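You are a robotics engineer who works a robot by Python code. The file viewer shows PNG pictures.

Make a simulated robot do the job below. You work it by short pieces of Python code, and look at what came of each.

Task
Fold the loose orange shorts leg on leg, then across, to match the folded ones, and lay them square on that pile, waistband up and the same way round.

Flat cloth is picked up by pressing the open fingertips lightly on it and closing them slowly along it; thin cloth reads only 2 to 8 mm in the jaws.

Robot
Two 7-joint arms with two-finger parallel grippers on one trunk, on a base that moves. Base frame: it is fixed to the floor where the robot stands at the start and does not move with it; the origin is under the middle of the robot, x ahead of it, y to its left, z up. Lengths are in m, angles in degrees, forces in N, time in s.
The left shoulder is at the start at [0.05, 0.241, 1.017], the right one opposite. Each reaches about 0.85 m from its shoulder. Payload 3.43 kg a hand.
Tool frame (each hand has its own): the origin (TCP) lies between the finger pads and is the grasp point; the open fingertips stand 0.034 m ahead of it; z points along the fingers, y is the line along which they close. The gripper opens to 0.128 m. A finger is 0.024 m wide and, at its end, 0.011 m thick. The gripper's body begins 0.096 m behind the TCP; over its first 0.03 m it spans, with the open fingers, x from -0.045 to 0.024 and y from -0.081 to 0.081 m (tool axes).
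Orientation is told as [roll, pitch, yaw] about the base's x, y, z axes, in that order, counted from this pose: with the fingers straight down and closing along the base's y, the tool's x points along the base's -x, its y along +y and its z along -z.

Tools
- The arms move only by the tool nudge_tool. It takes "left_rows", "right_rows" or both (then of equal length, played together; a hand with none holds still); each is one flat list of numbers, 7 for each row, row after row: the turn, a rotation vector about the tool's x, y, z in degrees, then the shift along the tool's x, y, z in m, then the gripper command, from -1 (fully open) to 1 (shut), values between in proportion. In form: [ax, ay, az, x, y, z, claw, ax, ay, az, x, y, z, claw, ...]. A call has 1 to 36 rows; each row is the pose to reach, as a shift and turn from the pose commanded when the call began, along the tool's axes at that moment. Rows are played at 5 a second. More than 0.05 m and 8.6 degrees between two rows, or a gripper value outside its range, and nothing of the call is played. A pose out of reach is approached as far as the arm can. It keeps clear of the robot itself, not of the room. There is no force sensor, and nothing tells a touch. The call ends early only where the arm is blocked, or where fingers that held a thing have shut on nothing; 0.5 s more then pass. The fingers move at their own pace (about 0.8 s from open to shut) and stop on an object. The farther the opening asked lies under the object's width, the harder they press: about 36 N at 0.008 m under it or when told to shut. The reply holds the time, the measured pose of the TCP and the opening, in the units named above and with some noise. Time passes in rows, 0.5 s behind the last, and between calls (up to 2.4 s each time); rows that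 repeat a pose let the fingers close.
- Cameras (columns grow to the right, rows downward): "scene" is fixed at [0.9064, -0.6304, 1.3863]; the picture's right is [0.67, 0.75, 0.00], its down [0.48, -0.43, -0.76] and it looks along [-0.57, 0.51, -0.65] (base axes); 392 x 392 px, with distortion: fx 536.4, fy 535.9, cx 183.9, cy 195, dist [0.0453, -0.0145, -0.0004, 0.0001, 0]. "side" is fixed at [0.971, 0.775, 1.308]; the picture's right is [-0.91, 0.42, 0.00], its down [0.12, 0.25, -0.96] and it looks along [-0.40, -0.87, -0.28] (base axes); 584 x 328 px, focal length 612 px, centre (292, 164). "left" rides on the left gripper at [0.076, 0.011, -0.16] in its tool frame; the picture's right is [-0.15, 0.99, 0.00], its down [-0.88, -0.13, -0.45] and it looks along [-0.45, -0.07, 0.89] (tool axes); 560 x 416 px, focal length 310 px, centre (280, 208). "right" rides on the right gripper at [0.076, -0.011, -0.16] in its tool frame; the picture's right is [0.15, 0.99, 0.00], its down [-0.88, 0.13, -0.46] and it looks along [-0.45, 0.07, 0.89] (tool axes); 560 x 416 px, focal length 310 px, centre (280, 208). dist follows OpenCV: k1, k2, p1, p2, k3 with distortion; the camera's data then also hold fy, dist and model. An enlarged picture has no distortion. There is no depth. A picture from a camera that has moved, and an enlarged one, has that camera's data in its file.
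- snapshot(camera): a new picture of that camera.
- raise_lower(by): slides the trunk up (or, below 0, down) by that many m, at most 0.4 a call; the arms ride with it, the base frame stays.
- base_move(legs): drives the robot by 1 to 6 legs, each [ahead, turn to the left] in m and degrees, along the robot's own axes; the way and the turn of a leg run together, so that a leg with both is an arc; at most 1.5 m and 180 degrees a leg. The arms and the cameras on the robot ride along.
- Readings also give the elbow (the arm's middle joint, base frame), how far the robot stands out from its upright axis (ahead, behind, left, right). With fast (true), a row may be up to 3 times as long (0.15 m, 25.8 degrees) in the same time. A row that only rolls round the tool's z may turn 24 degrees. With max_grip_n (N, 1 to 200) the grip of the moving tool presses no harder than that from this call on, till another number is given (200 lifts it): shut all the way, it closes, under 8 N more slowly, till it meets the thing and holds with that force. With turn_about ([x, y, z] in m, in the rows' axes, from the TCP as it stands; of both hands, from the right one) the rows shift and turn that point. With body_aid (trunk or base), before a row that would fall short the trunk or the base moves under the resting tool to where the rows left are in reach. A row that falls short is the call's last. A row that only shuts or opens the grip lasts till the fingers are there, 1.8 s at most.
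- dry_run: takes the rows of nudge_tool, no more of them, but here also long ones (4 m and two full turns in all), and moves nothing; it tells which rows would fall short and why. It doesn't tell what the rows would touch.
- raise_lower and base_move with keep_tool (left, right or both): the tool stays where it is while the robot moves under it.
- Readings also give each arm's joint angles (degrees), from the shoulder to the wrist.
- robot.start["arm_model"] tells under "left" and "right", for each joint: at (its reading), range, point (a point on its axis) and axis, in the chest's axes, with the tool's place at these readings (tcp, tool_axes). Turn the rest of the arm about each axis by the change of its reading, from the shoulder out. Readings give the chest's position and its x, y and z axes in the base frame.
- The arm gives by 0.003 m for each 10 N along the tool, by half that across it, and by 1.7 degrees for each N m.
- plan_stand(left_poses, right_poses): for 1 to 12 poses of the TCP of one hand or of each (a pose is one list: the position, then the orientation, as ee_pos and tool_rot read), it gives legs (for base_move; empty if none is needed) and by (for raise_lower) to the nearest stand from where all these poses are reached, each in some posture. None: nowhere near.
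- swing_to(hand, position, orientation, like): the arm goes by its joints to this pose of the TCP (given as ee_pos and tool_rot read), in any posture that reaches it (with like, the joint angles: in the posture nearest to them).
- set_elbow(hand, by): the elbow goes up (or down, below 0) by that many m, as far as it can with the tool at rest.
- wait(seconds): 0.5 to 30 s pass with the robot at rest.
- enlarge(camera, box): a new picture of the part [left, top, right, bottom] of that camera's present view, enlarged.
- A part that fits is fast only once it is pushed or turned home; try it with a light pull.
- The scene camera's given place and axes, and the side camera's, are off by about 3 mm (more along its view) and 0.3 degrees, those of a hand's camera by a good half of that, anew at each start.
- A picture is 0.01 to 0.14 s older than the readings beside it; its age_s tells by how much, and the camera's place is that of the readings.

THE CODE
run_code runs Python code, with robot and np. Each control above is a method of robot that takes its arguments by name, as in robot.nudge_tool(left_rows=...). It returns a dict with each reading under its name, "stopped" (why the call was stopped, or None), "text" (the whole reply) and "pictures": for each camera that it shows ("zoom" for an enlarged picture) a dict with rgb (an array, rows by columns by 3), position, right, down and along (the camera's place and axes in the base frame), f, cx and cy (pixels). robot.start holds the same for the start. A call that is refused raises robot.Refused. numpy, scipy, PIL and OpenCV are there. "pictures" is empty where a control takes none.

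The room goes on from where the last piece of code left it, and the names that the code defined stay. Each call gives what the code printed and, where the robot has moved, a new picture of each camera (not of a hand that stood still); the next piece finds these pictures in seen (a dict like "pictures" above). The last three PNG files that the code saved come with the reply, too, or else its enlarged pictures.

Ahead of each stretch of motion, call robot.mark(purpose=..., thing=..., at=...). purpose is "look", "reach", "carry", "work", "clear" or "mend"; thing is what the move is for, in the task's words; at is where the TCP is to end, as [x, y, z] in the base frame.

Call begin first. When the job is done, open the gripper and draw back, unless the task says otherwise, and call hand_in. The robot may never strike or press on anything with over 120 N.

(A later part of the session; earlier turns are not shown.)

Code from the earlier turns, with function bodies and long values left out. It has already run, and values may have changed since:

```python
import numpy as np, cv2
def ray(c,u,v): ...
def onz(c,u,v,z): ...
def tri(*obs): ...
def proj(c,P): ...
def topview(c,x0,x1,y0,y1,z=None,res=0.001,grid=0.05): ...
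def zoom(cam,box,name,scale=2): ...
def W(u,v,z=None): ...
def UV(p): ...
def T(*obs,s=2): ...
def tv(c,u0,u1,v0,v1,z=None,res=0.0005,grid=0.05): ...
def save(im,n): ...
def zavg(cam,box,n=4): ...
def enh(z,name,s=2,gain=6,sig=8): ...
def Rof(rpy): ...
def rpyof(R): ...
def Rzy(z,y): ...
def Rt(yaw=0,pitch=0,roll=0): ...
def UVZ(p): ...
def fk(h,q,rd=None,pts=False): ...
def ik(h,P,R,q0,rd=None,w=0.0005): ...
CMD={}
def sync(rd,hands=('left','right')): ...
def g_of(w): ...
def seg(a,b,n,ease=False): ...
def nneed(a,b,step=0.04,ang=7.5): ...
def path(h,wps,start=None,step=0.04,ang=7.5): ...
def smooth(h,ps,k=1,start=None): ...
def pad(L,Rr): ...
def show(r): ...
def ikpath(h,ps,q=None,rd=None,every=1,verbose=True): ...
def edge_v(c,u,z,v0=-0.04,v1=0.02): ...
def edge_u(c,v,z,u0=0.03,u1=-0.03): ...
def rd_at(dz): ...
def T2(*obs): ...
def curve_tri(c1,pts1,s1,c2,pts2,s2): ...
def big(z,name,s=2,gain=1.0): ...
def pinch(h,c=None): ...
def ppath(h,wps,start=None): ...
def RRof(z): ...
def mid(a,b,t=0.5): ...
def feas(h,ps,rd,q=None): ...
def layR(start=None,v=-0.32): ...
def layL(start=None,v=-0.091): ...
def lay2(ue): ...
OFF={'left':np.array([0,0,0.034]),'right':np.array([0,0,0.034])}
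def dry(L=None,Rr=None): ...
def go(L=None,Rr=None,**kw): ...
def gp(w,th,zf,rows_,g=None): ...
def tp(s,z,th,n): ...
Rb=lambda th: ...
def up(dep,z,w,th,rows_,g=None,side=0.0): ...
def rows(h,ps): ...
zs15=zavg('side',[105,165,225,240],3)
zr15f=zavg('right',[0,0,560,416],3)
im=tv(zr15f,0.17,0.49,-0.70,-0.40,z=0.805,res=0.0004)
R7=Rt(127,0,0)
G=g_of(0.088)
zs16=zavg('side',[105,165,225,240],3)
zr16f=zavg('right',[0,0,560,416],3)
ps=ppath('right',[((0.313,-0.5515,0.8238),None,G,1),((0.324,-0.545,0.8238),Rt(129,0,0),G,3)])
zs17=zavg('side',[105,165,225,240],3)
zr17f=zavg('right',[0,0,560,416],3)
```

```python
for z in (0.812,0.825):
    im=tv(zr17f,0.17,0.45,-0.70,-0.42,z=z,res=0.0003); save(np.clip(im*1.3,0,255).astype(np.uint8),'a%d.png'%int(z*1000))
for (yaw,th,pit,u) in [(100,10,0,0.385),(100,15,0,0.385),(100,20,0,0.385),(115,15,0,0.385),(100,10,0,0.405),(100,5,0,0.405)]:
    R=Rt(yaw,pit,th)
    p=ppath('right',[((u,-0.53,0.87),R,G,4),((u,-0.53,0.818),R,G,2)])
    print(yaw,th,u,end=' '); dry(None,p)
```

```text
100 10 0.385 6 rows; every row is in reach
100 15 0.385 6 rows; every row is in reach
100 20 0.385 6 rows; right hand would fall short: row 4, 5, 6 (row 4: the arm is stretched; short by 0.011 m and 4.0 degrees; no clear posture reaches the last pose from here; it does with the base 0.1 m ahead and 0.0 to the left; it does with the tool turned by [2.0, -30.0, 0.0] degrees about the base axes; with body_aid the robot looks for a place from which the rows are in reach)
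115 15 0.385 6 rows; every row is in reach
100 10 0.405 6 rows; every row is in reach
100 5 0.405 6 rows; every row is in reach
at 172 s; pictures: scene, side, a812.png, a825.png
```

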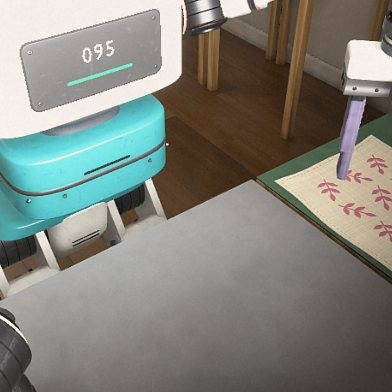

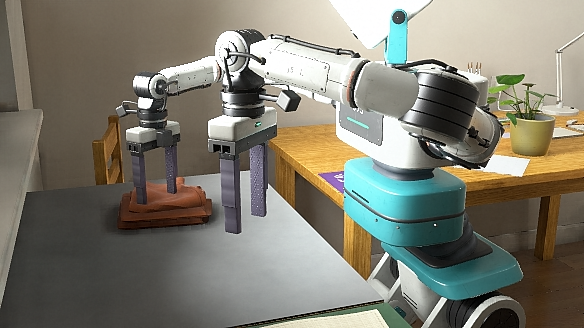

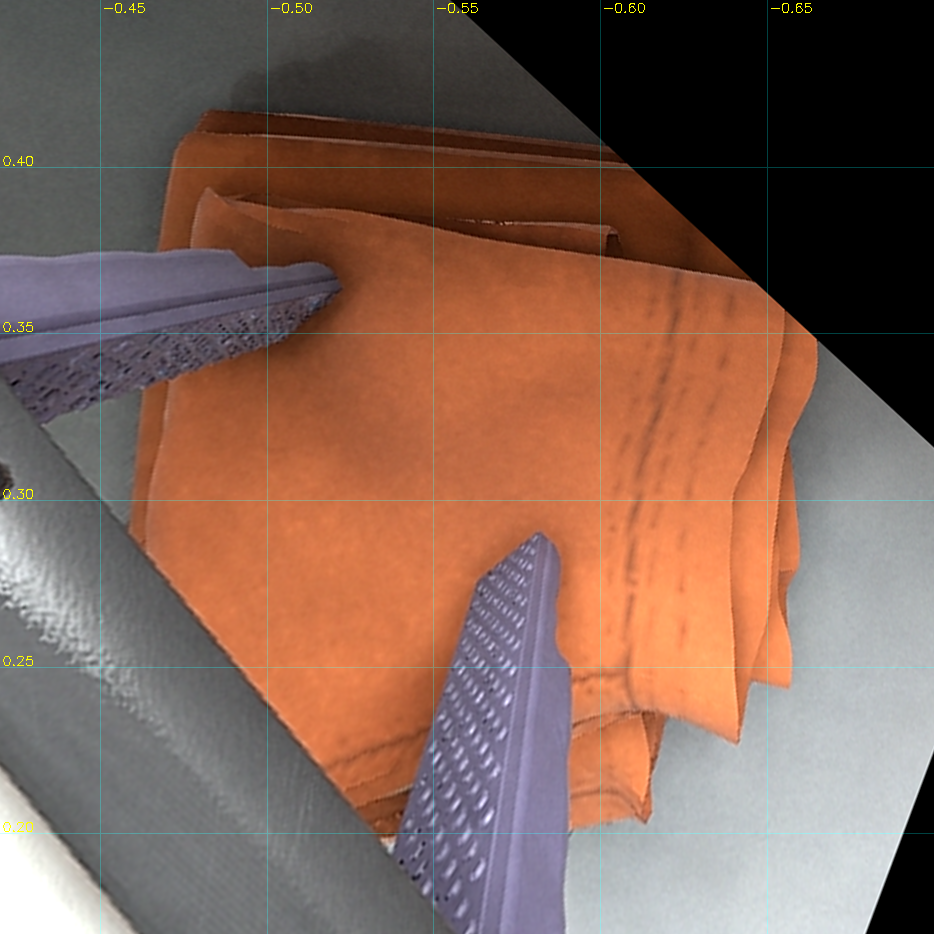

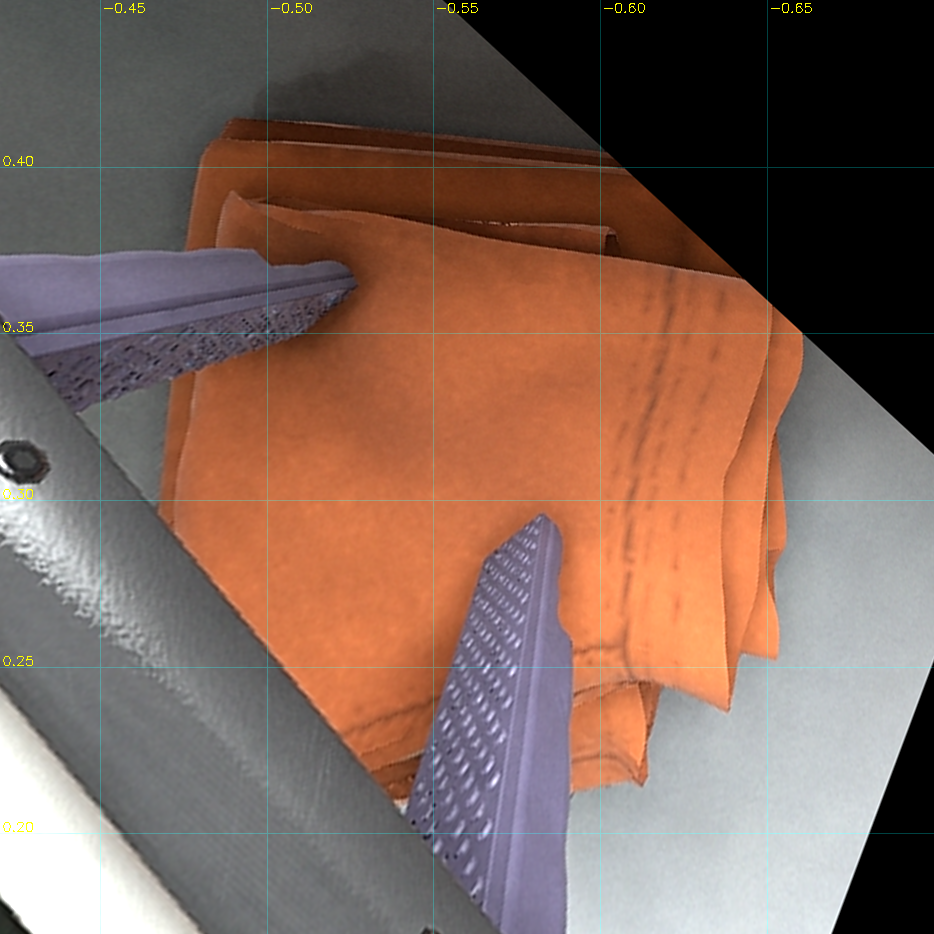

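```python
az2=5; m_=np.array([np.cos(np.radians(az2)),np.sin(np.radians(az2))]); e2=np.array([0.386,-0.530])
def fp(dep,z,w,th,n,g=None):
    c=e2+m_*(-dep+w/2*np.cos(np.radians(th)))
    return ((c[0],c[1],z-w/2*np.sin(np.radians(th))),Rt(90+az2,0,th),g_of(w) if g is None else g,n)
A_=ppath('right',[((0.326,-0.544,0.856),Rt(127,0,1),G,2),fp(0.027,0.862,0.042,13,5),fp(0.025,0.838,0.040,15,2),fp(0.025,0.8228,0.040,15,2)])
C_=ppath('right',[fp(0.025,0.8222,0.034,16.5,1),fp(0.025,0.822,0.028,18,1),fp(0.025,0.822,0.022,18,1),fp(0.025,0.8225,0.016,18,1),fp(0.025,0.8235,0.010,17,1),fp(0.025,0.8245,0.008,16,1,g=1.0)],start=A_[-1])
print(dry(None,A_+C_))
robot.mark(purpose='mend',thing='folded orange shorts, slid square on the pile',at=list(map(float,A_[-1][0])))
r=go(None,A_)
zs18=zavg('side',[105,165,225,240],3); big(zs18,'b.png',2.5,1.2)
zr18=zavg('right',[190,80,400,280],3); big(zr18,'c.png',2,1.3)
```

```text
17 rows; every row is in reach
True
11 rows; every row is in reach
t 174.8 stopped None chest z 1.0573
left uvz [ 0.2401 -0.019   0.9802] rot [-0.1, 0.1, -51.0] w 0.0692 q [117.6, 46.3, -97.9, 98.3, 110.8, -99.4, 7.0] elb [0.0439 0.2008 1.161 ] err [0.0002 0.001  0.0002]
right uvz [ 0.3879 -0.5296  0.8504] rot [14.8, -0.2, 88.7] w 0.0395 q [96.3, 16.4, -108.8, 27.4, -70.5, 102.4, 95.5] elb [ 0.1494 -0.5603  1.084 ] err [-0.0012  0.0003 -0.0001]
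at 175 s; pictures: scene, right, side, b.png, c.png
```

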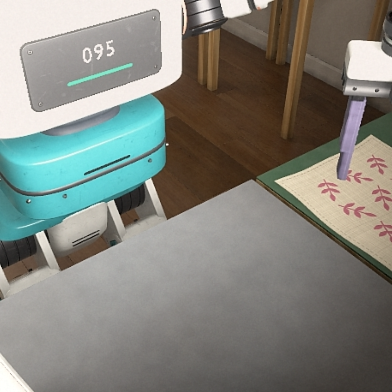

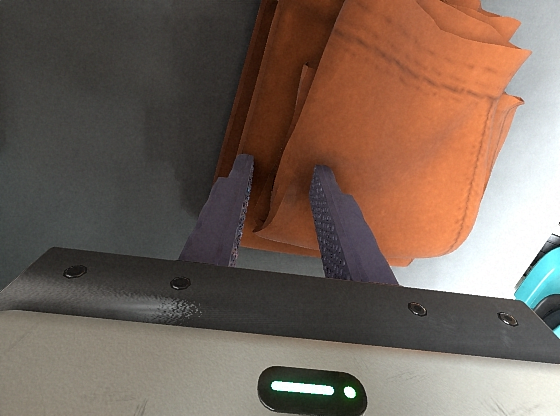

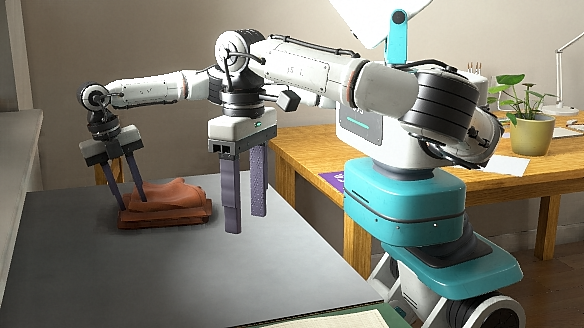

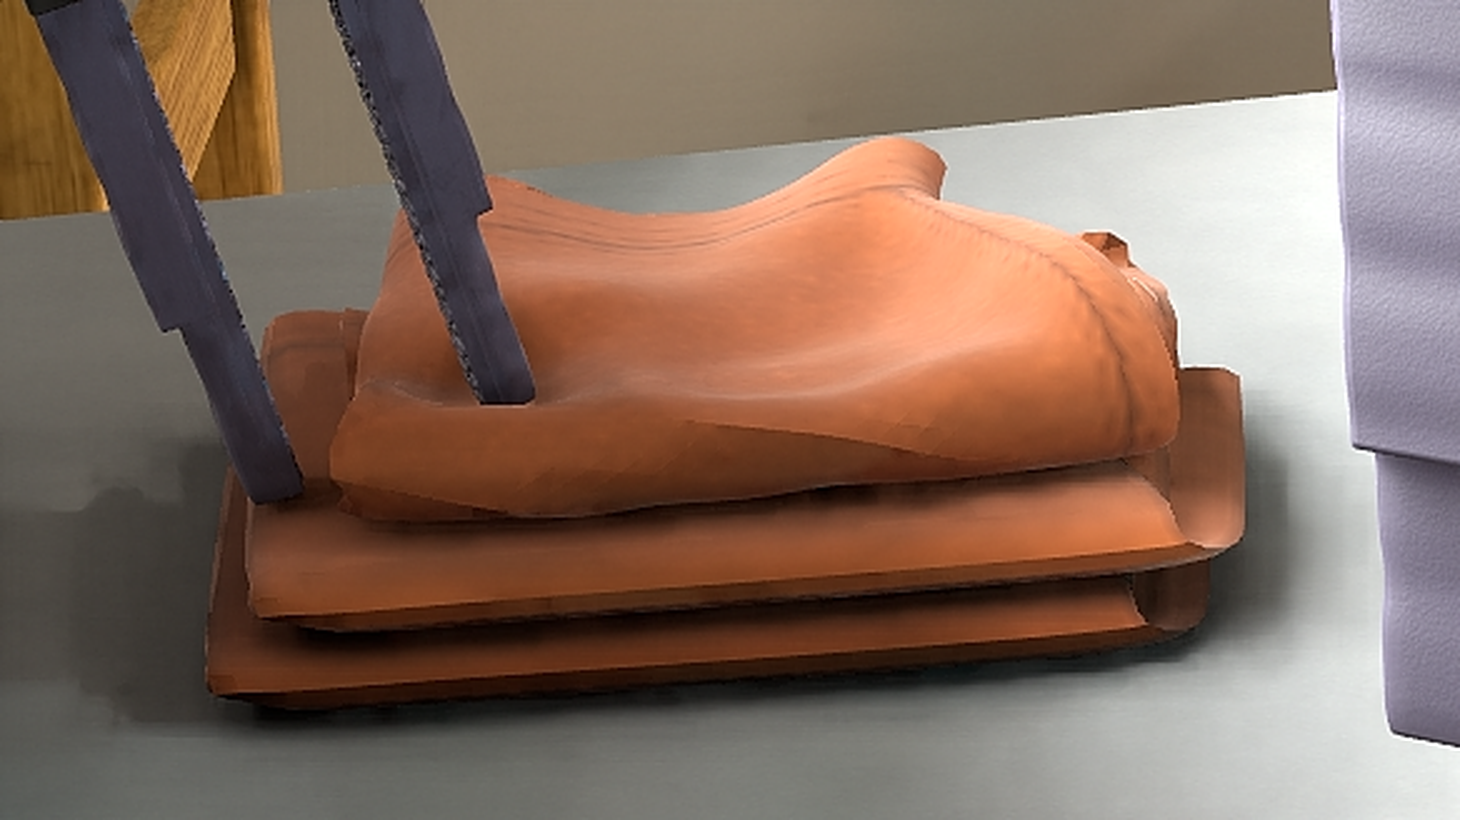

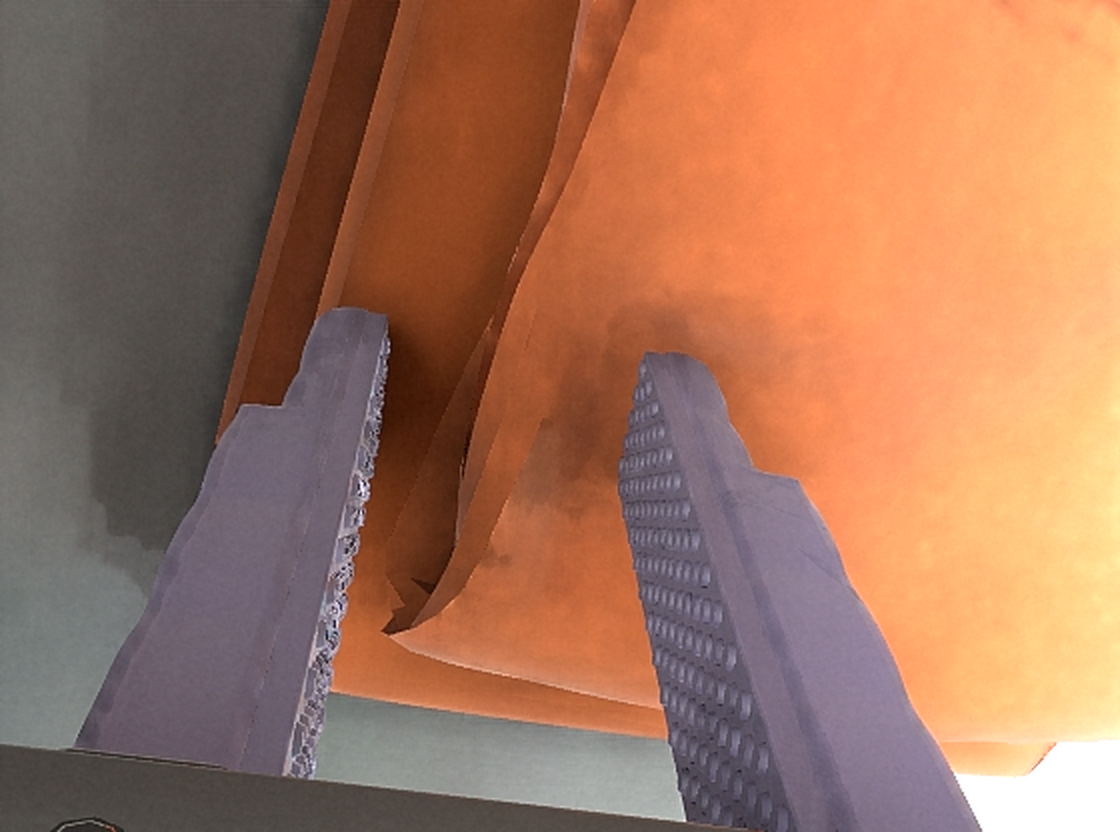

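```python
C_=ppath('right',[fp(0.025,0.8218,0.034,16.5,1),fp(0.025,0.8212,0.028,18,1),fp(0.025,0.821,0.022,18,1),fp(0.025,0.8215,0.016,18,1),fp(0.025,0.8225,0.010,17,1),fp(0.025,0.824,0.008,16,1,g=1.0)])
robot.mark(purpose='mend',thing='folded orange shorts, slid square on the pile',at=list(map(float,C_[-1][0])))
r=go(None,C_)
zs19=zavg('side',[105,165,225,240],3); big(zs19,'b.png',2.5,1.2)
zr19=zavg('right',[190,80,400,280],3); big(zr19,'c.png',2,1.3)
```

```text
6 rows; every row is in reach
t 176.7 stopped None chest z 1.0573
left uvz [ 0.2399 -0.0189  0.9804] rot [-0.1, 0.1, -51.0] w 0.0692 q [117.6, 46.3, -97.9, 98.3, 110.8, -99.4, 7.0] elb [0.0439 0.2008 1.161 ] err [-0.      0.0011  0.0004]
right uvz [ 0.3727 -0.53    0.8572] rot [16.2, 0.0, 89.1] w 0.0042 q [98.0, 20.4, -108.5, 35.8, -70.2, 103.1, 99.4] elb [ 0.1434 -0.58    1.093 ] err [-0.0014  0.0012  0.0016]
at 177 s; pictures: scene, right, side, b.png, c.png
```

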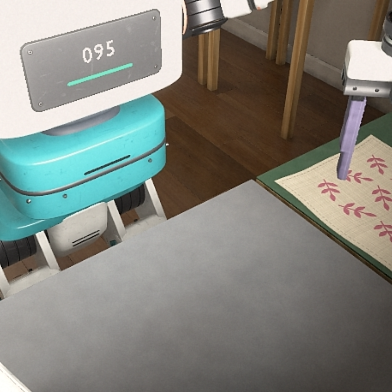

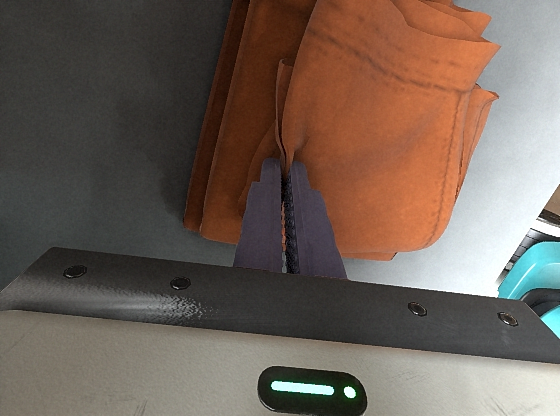

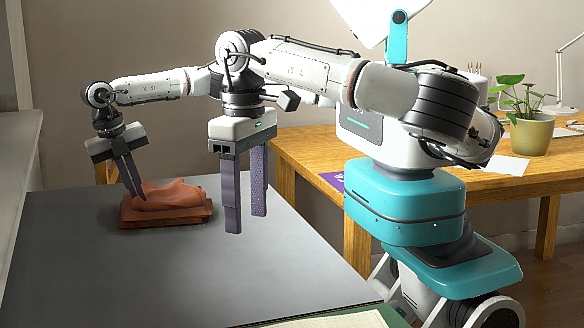

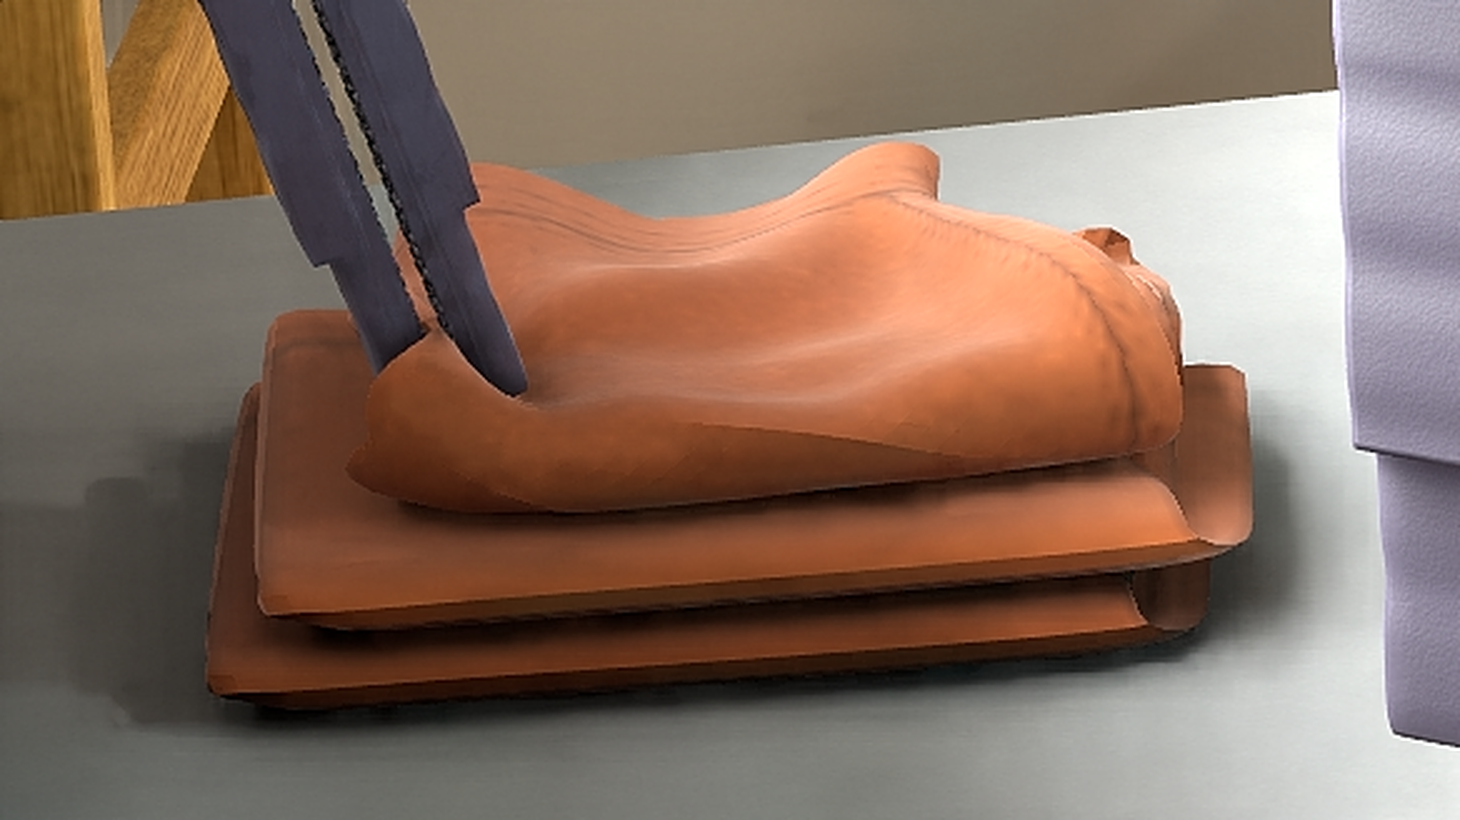

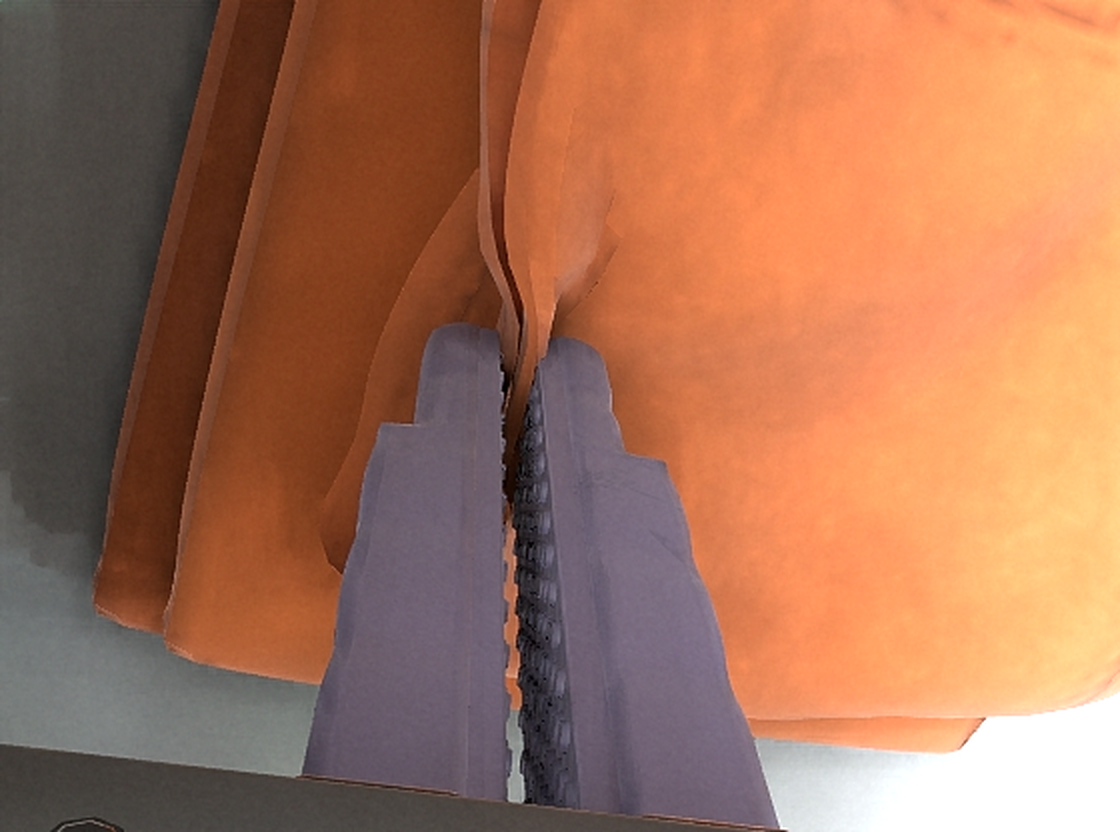

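```python
c0=UVZ(CMD['right'][0]+CMD['right'][1]@OFF['right']); print(c0)
ps=ppath('right',[((c0[0]+0.002,c0[1]+0.001,0.835),Rt(96,0,14),1.0,2),((c0[0]+0.026,c0[1]+0.013,0.835),Rt(101,0,9),1.0,5)])
robot.mark(purpose='mend',thing='folded orange shorts, slid square on the pile',at=list(map(float,ps[-1][0])))
r=go(None,ps)
zs20=zavg('side',[105,165,225,240],3); big(zs20,'b.png',2.5,1.2)
zr20f=zavg('right',[0,0,560,416],3); big(zr20f,'c.png',2,1.3)
im=tv(zr20f,0.17,0.45,-0.70,-0.42,z=0.815,res=0.0003); save(np.clip(im*1.3,0,255).astype(np.uint8),'a.png')
```

```text
[ 0.3649 -0.5318  0.8229]
7 rows; every row is in reach
t 178.5 stopped None chest z 1.0573
left uvz [ 0.2403 -0.0193  0.9803] rot [-0.1, 0.1, -51.0] w 0.0692 q [117.6, 46.3, -97.9, 98.3, 110.8, -99.4, 7.0] elb [0.0439 0.2008 1.161 ] err [0.0004 0.0007 0.0003]
right uvz [ 0.3952 -0.5181  0.8666] rot [8.9, -0.2, 94.8] w 0.0042 q [100.1, 21.6, -107.4, 40.8, -72.2, 97.1, 97.2] elb [ 0.1402 -0.5874  1.103 ] err [-0.001  -0.0002 -0.002 ]
at 179 s; pictures: scene, right, side, b.png, c.png, a.png
```

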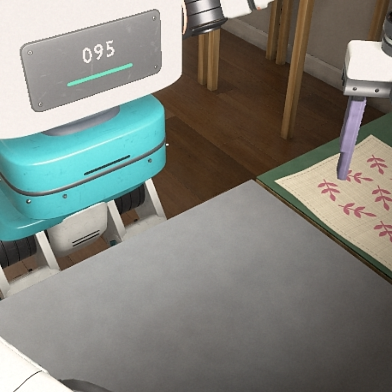

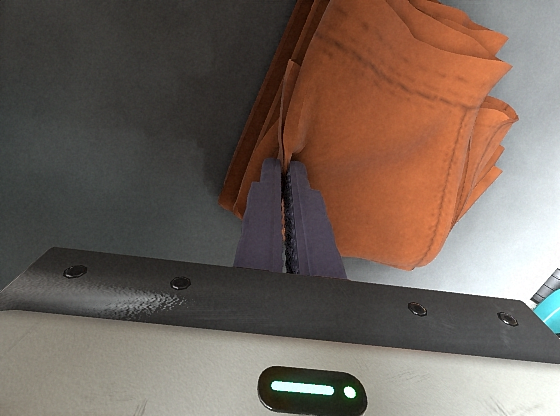

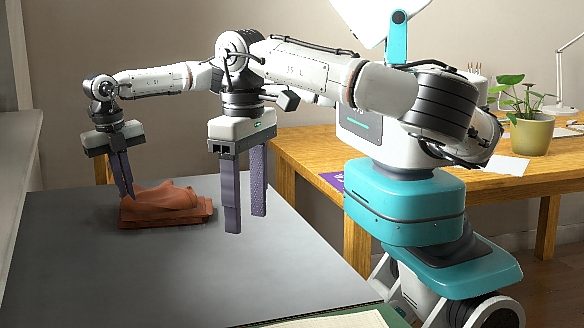

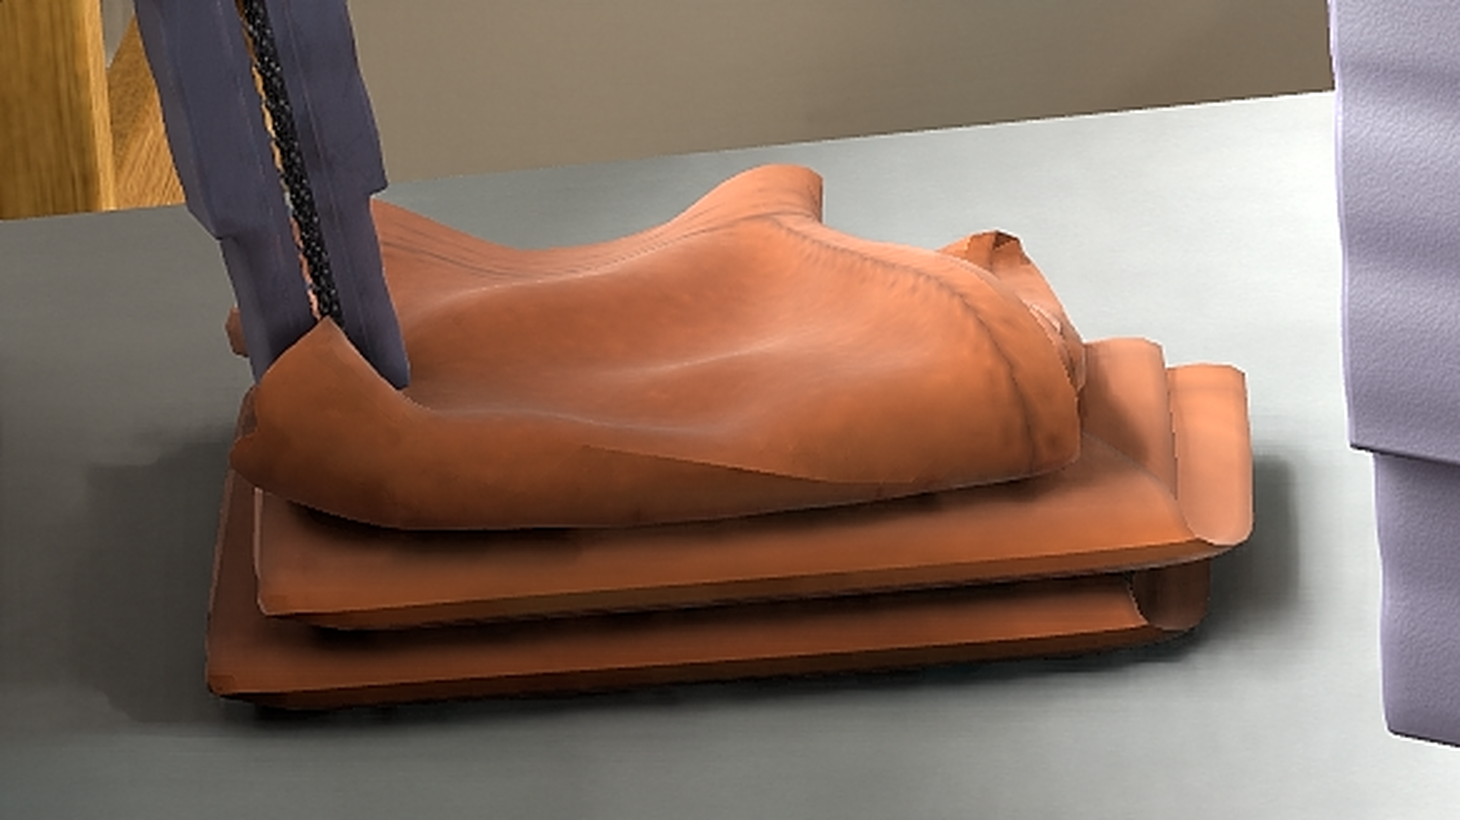

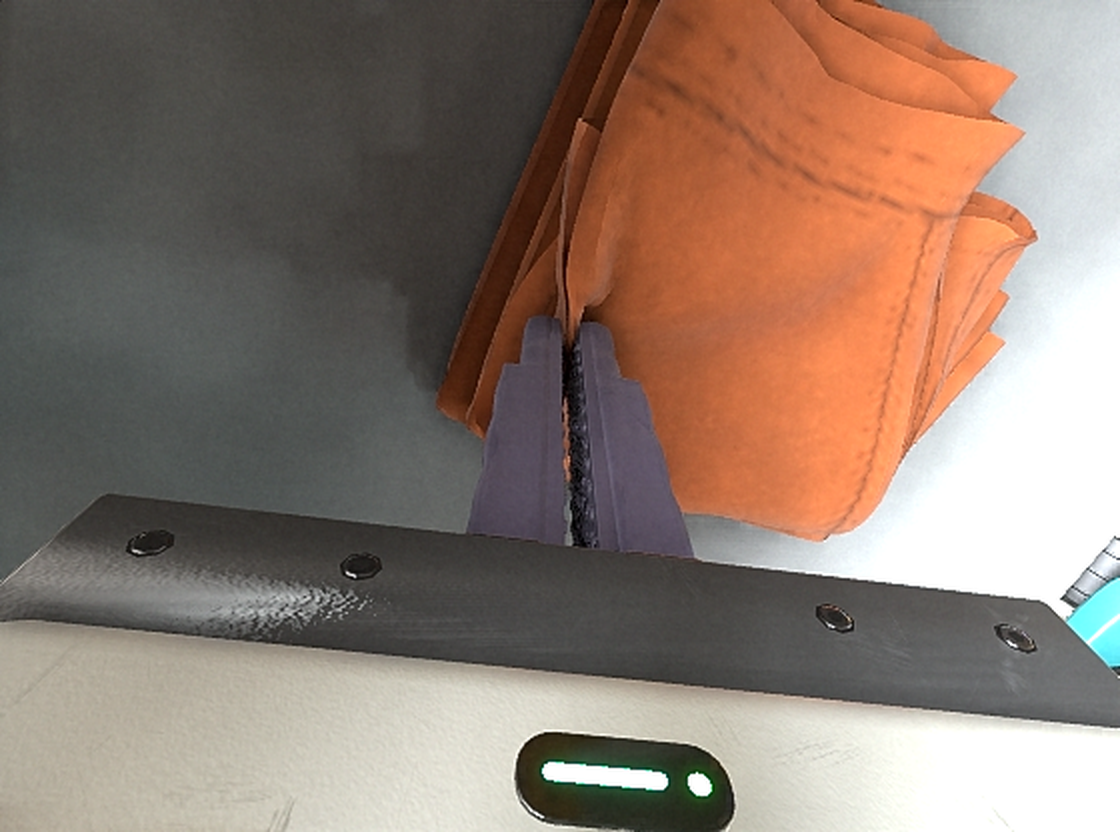

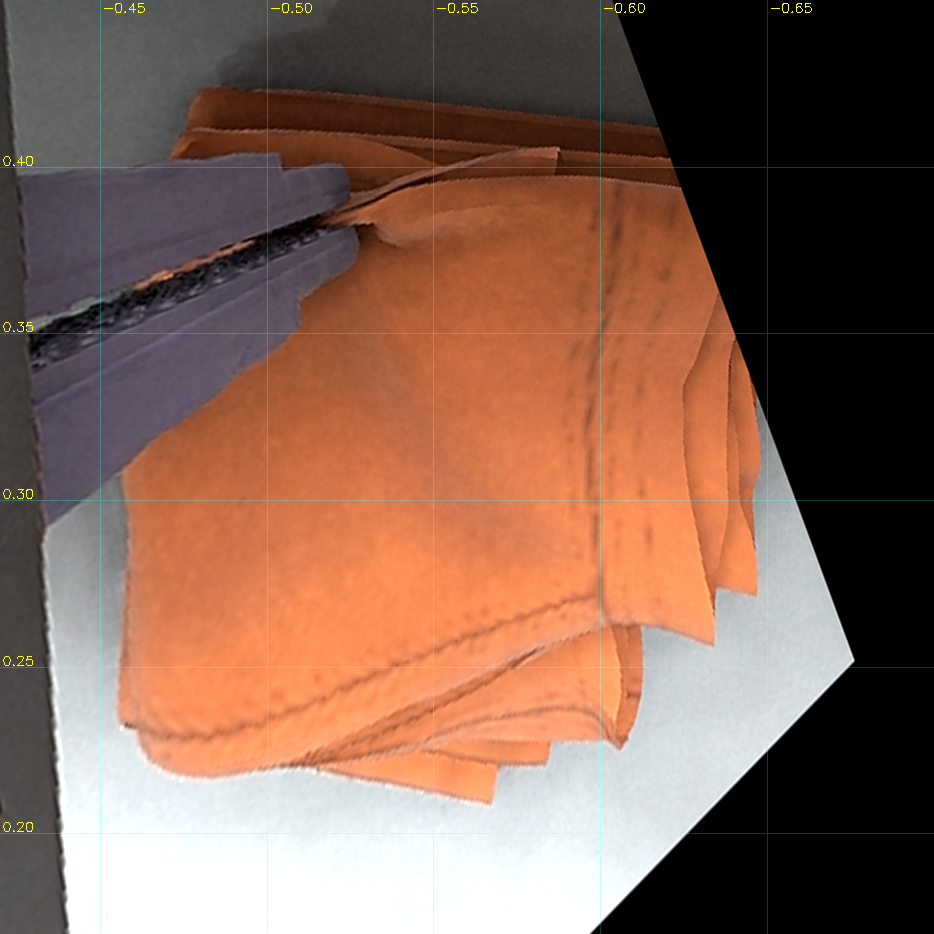

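```python
az2=9; m_=np.array([np.cos(np.radians(az2)),np.sin(np.radians(az2))]); e2=np.array([0.3855,-0.5195])
ps=ppath('right',[fp(0,0.829,0.005,9,2,g=1.0),fp(0,0.8285,0.017,8,1),fp(0,0.8285,0.028,6,1),fp(-0.003,0.8285,0.032,3,1),fp(-0.020,0.8295,0.032,-2,3),fp(-0.022,0.86,0.04,-4,2),((0.37,-0.535,0.93),Rt(97,0,-4),g_of(0.09),3)])
robot.mark(purpose='clear',thing='folded orange shorts on the pile',at=list(map(float,ps[-1][0])))
r=go(None,ps)
zs21=zavg('side',[105,165,225,240],3); big(zs21,'b.png',2.5,1.2)
zr21f=zavg('right',[0,0,560,416],3); big(zr21f,'c.png',2,1.3)
im=tv(zr21f,0.17,0.45,-0.70,-0.42,z=0.815,res=0.0003); save(np.clip(im*1.3,0,255).astype(np.uint8),'a.png')
```

```text
13 rows; every row is in reach
t 181.6 stopped None chest z 1.0568
left uvz [ 0.2405 -0.0191  0.9801] rot [-0.2, 0.1, -51.0] w 0.0692 q [117.6, 46.2, -97.8, 98.3, 110.8, -99.4, 6.9] elb [0.0439 0.2008 1.16  ] err [0.0006 0.0009 0.0001]
right uvz [ 0.3667 -0.5351  0.9622] rot [-3.9, -0.1, 90.7] w 0.0904 q [114.7, 38.5, -106.2, 69.4, -73.4, 92.7, 112.9] elb [ 0.0826 -0.669   1.158 ] err [-0.0009  0.0003 -0.0017]
at 182 s; pictures: scene, right, side, b.png, c.png, a.png
```

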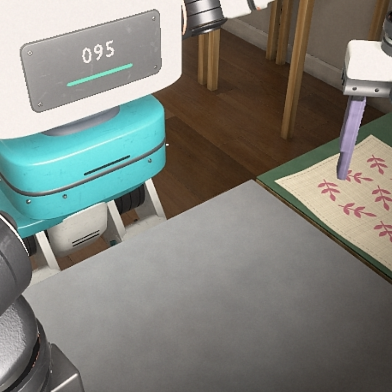

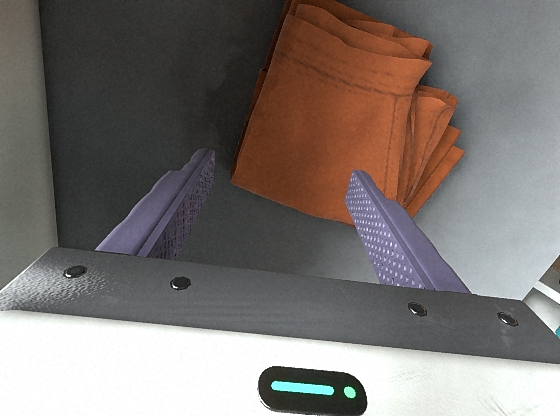

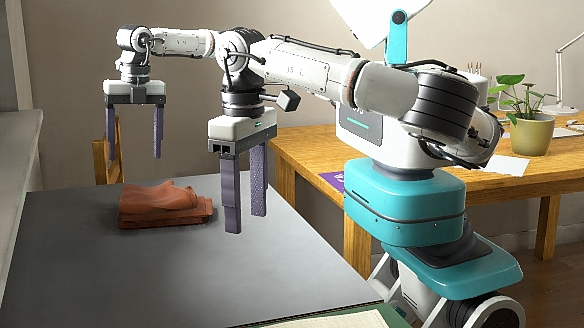

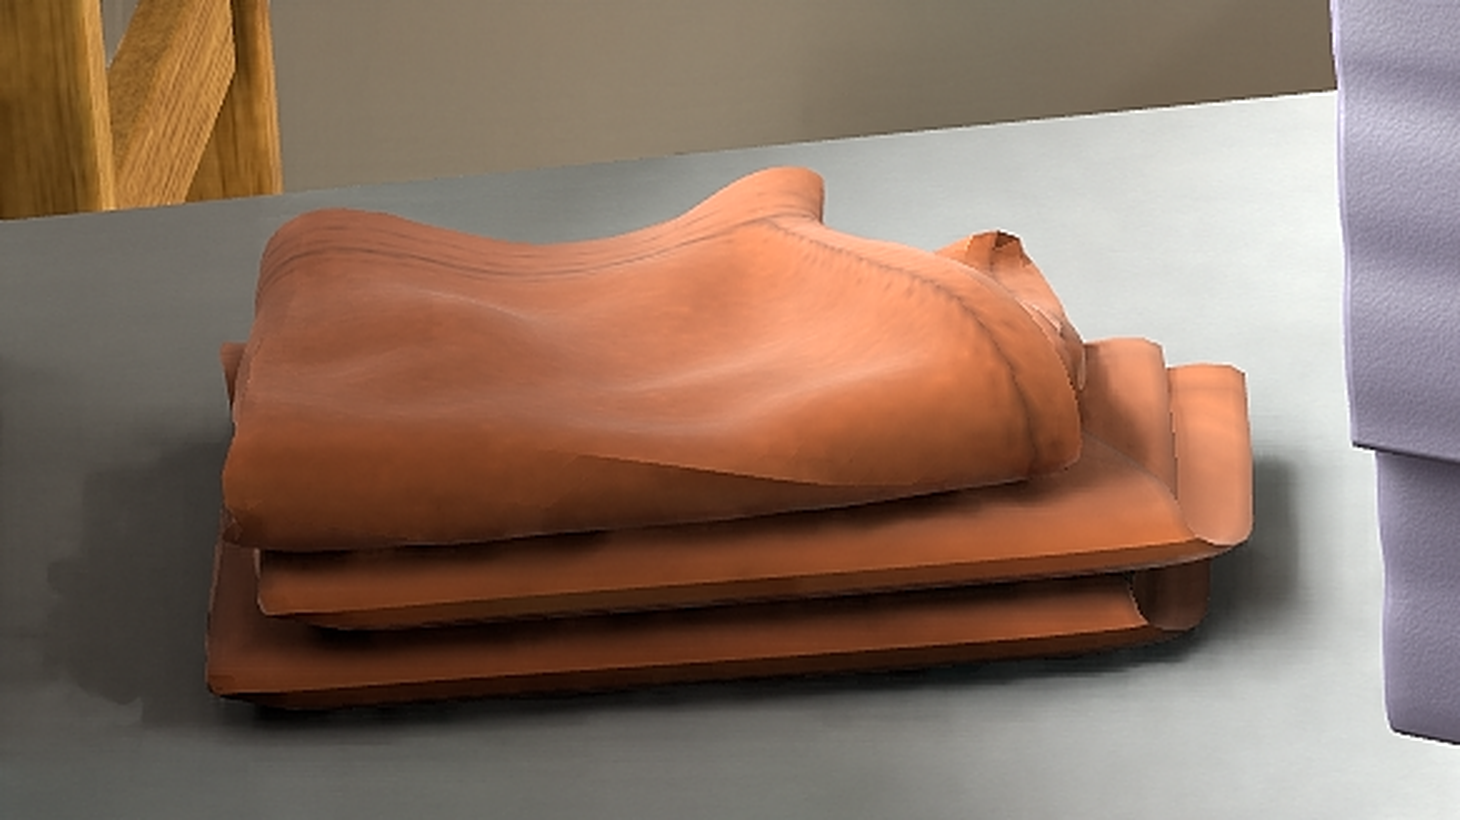

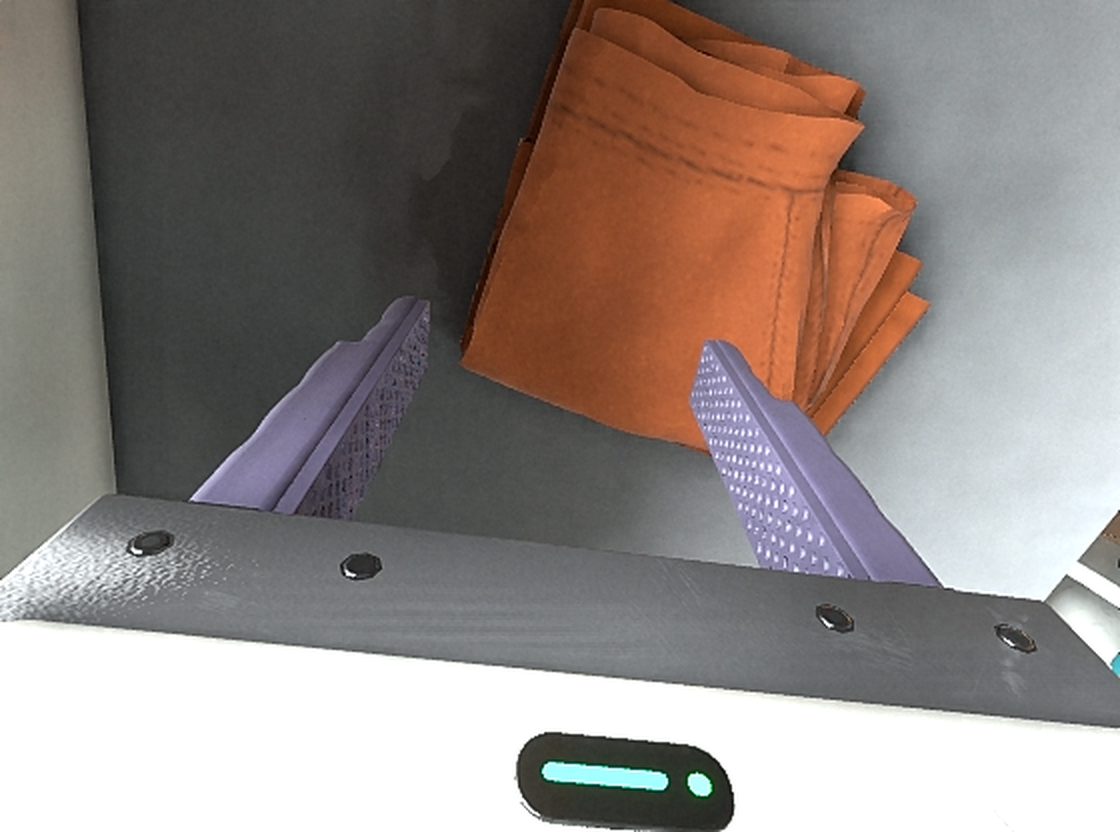

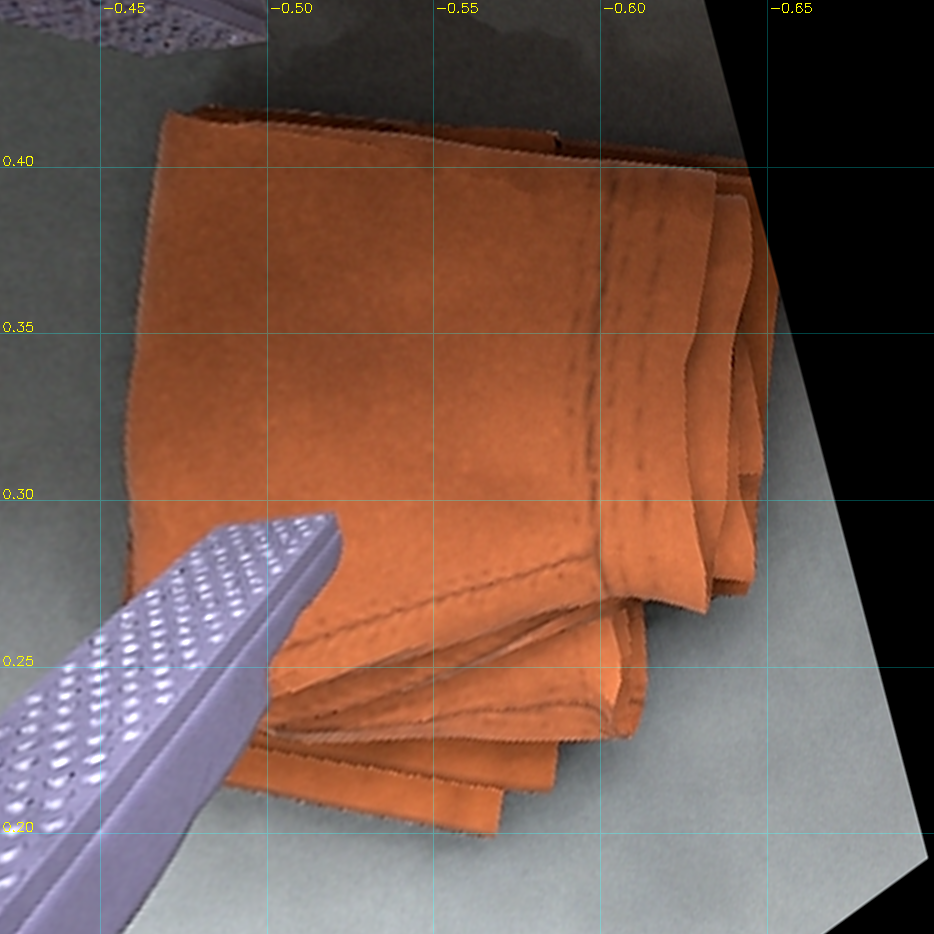

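```python
print('waist outer',T2((zr21f,864,126,2),(zs21,823,200,2.5)))
print('waist inner',T2((zr21f,575,29,2),(zs21,280,225,2.5)))
print('hem outer  ',T2((zr21f,915,205,2),(zs21,1015,238,2.5)))
print('hem inner  ',T2((zr21f,520,141,2),(zs21,221,344,2.5)))
print('fold inner ',T2((zr21f,462,366,2),(zs21,224,480,2.5)))
print('fold outer ',UVZ(onz(zs21,1080/2.5,455/2.5,0.817)).round(3))
print('pile hem   ',T2((zr21f,930,304,2),(zs21,1246,372,2.5)))
print('pile fold inner',UVZ(onz(zs21,258/2.5,603/2.5,0.808)).round(3))
zs=zavg('side',[0,0,584,328],2); big(zs,'a.png',2)
```

```text
waist outer (array([ 0.272 , -0.6302,  0.8318]), [0.0002, 0.0002])
waist inner (array([ 0.3945, -0.632 ,  0.838 ]), [0.0014, 0.0014])
hem outer   (array([ 0.2326, -0.6077,  0.825 ]), [0.0008, 0.0008])
hem inner   (array([ 0.4091, -0.5866,  0.8263]), [0.0004, 0.0004])
fold inner  (array([ 0.4136, -0.4777,  0.8334]), [0.0015, 0.0015])
fold outer  [ 0.24  -0.482  0.817]
pile hem    (array([ 0.1889, -0.566 ,  0.8008]), [0.0015, 0.0015])
pile fold inner [ 0.411 -0.473  0.808]
at 182 s; pictures: a.png
```

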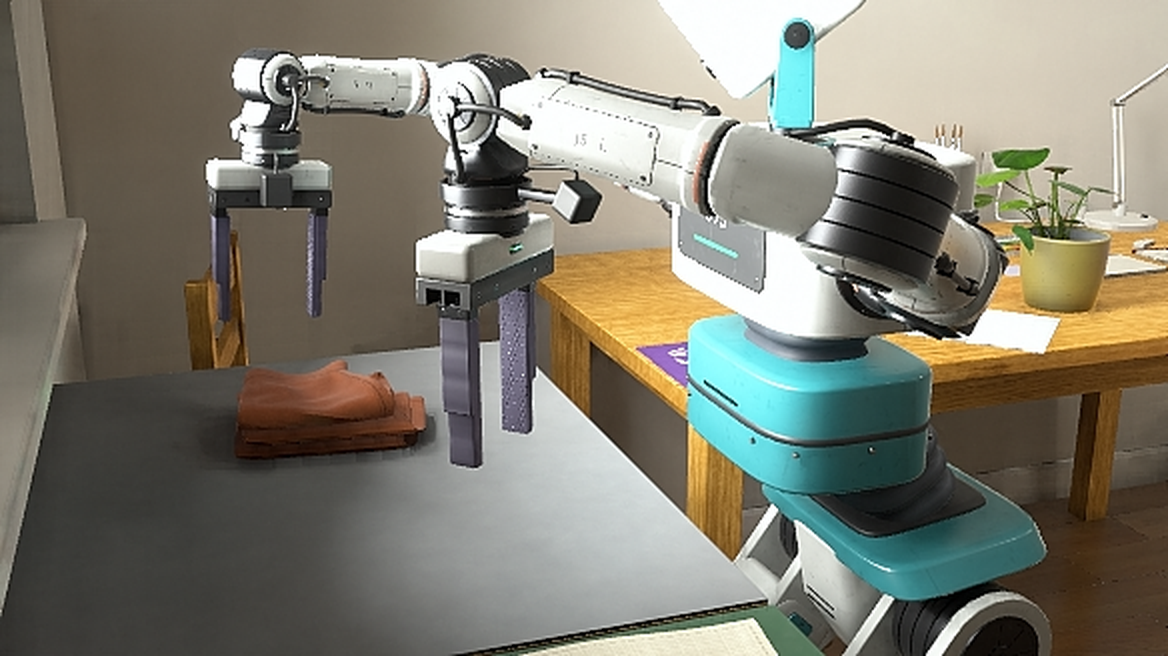

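```python
psR=path('right',[((0.22,-0.55,1.02),Rt(97,0,0),-1.0,5)])
psL=[[CMD['left'][0],CMD['left'][1],-1.0] for _ in psR]
robot.mark(purpose='clear',thing='folded orange shorts on the pile',at=list(map(float,psR[-1][0])))
r=go(psL,psR)
zs22=zavg('side',[105,165,225,240],3); big(zs22,'b.png',2.5,1.2)
zr22f=zavg('right',[0,0,560,416],3); big(zr22f,'c.png',2,1.2)
print(np.abs(zs22['rgb'][60:,:520]-zs21['rgb'][60:,:520]).mean())
```

```text
5 rows; every row is in reach
t 183.0 stopped None chest z 1.0574
left uvz [ 0.2411 -0.0191  0.9803] rot [-0.2, 0.1, -51.0] w 0.128 q [117.5, 46.2, -97.8, 98.1, 110.8, -99.4, 6.9] elb [0.0449 0.2009 1.161 ] err [0.0012 0.0008 0.0003]
right uvz [ 0.2187 -0.5498  1.0181] rot [-0.3, 0.2, 90.9] w 0.1275 q [128.5, 56.5, -103.7, 100.1, -66.3, 104.5, 127.7] elb [-0.0004 -0.7392  1.17  ] err [-0.0013  0.0004 -0.0019]
8.086136
at 183 s; pictures: scene, right, left, side, b.png, c.png
```

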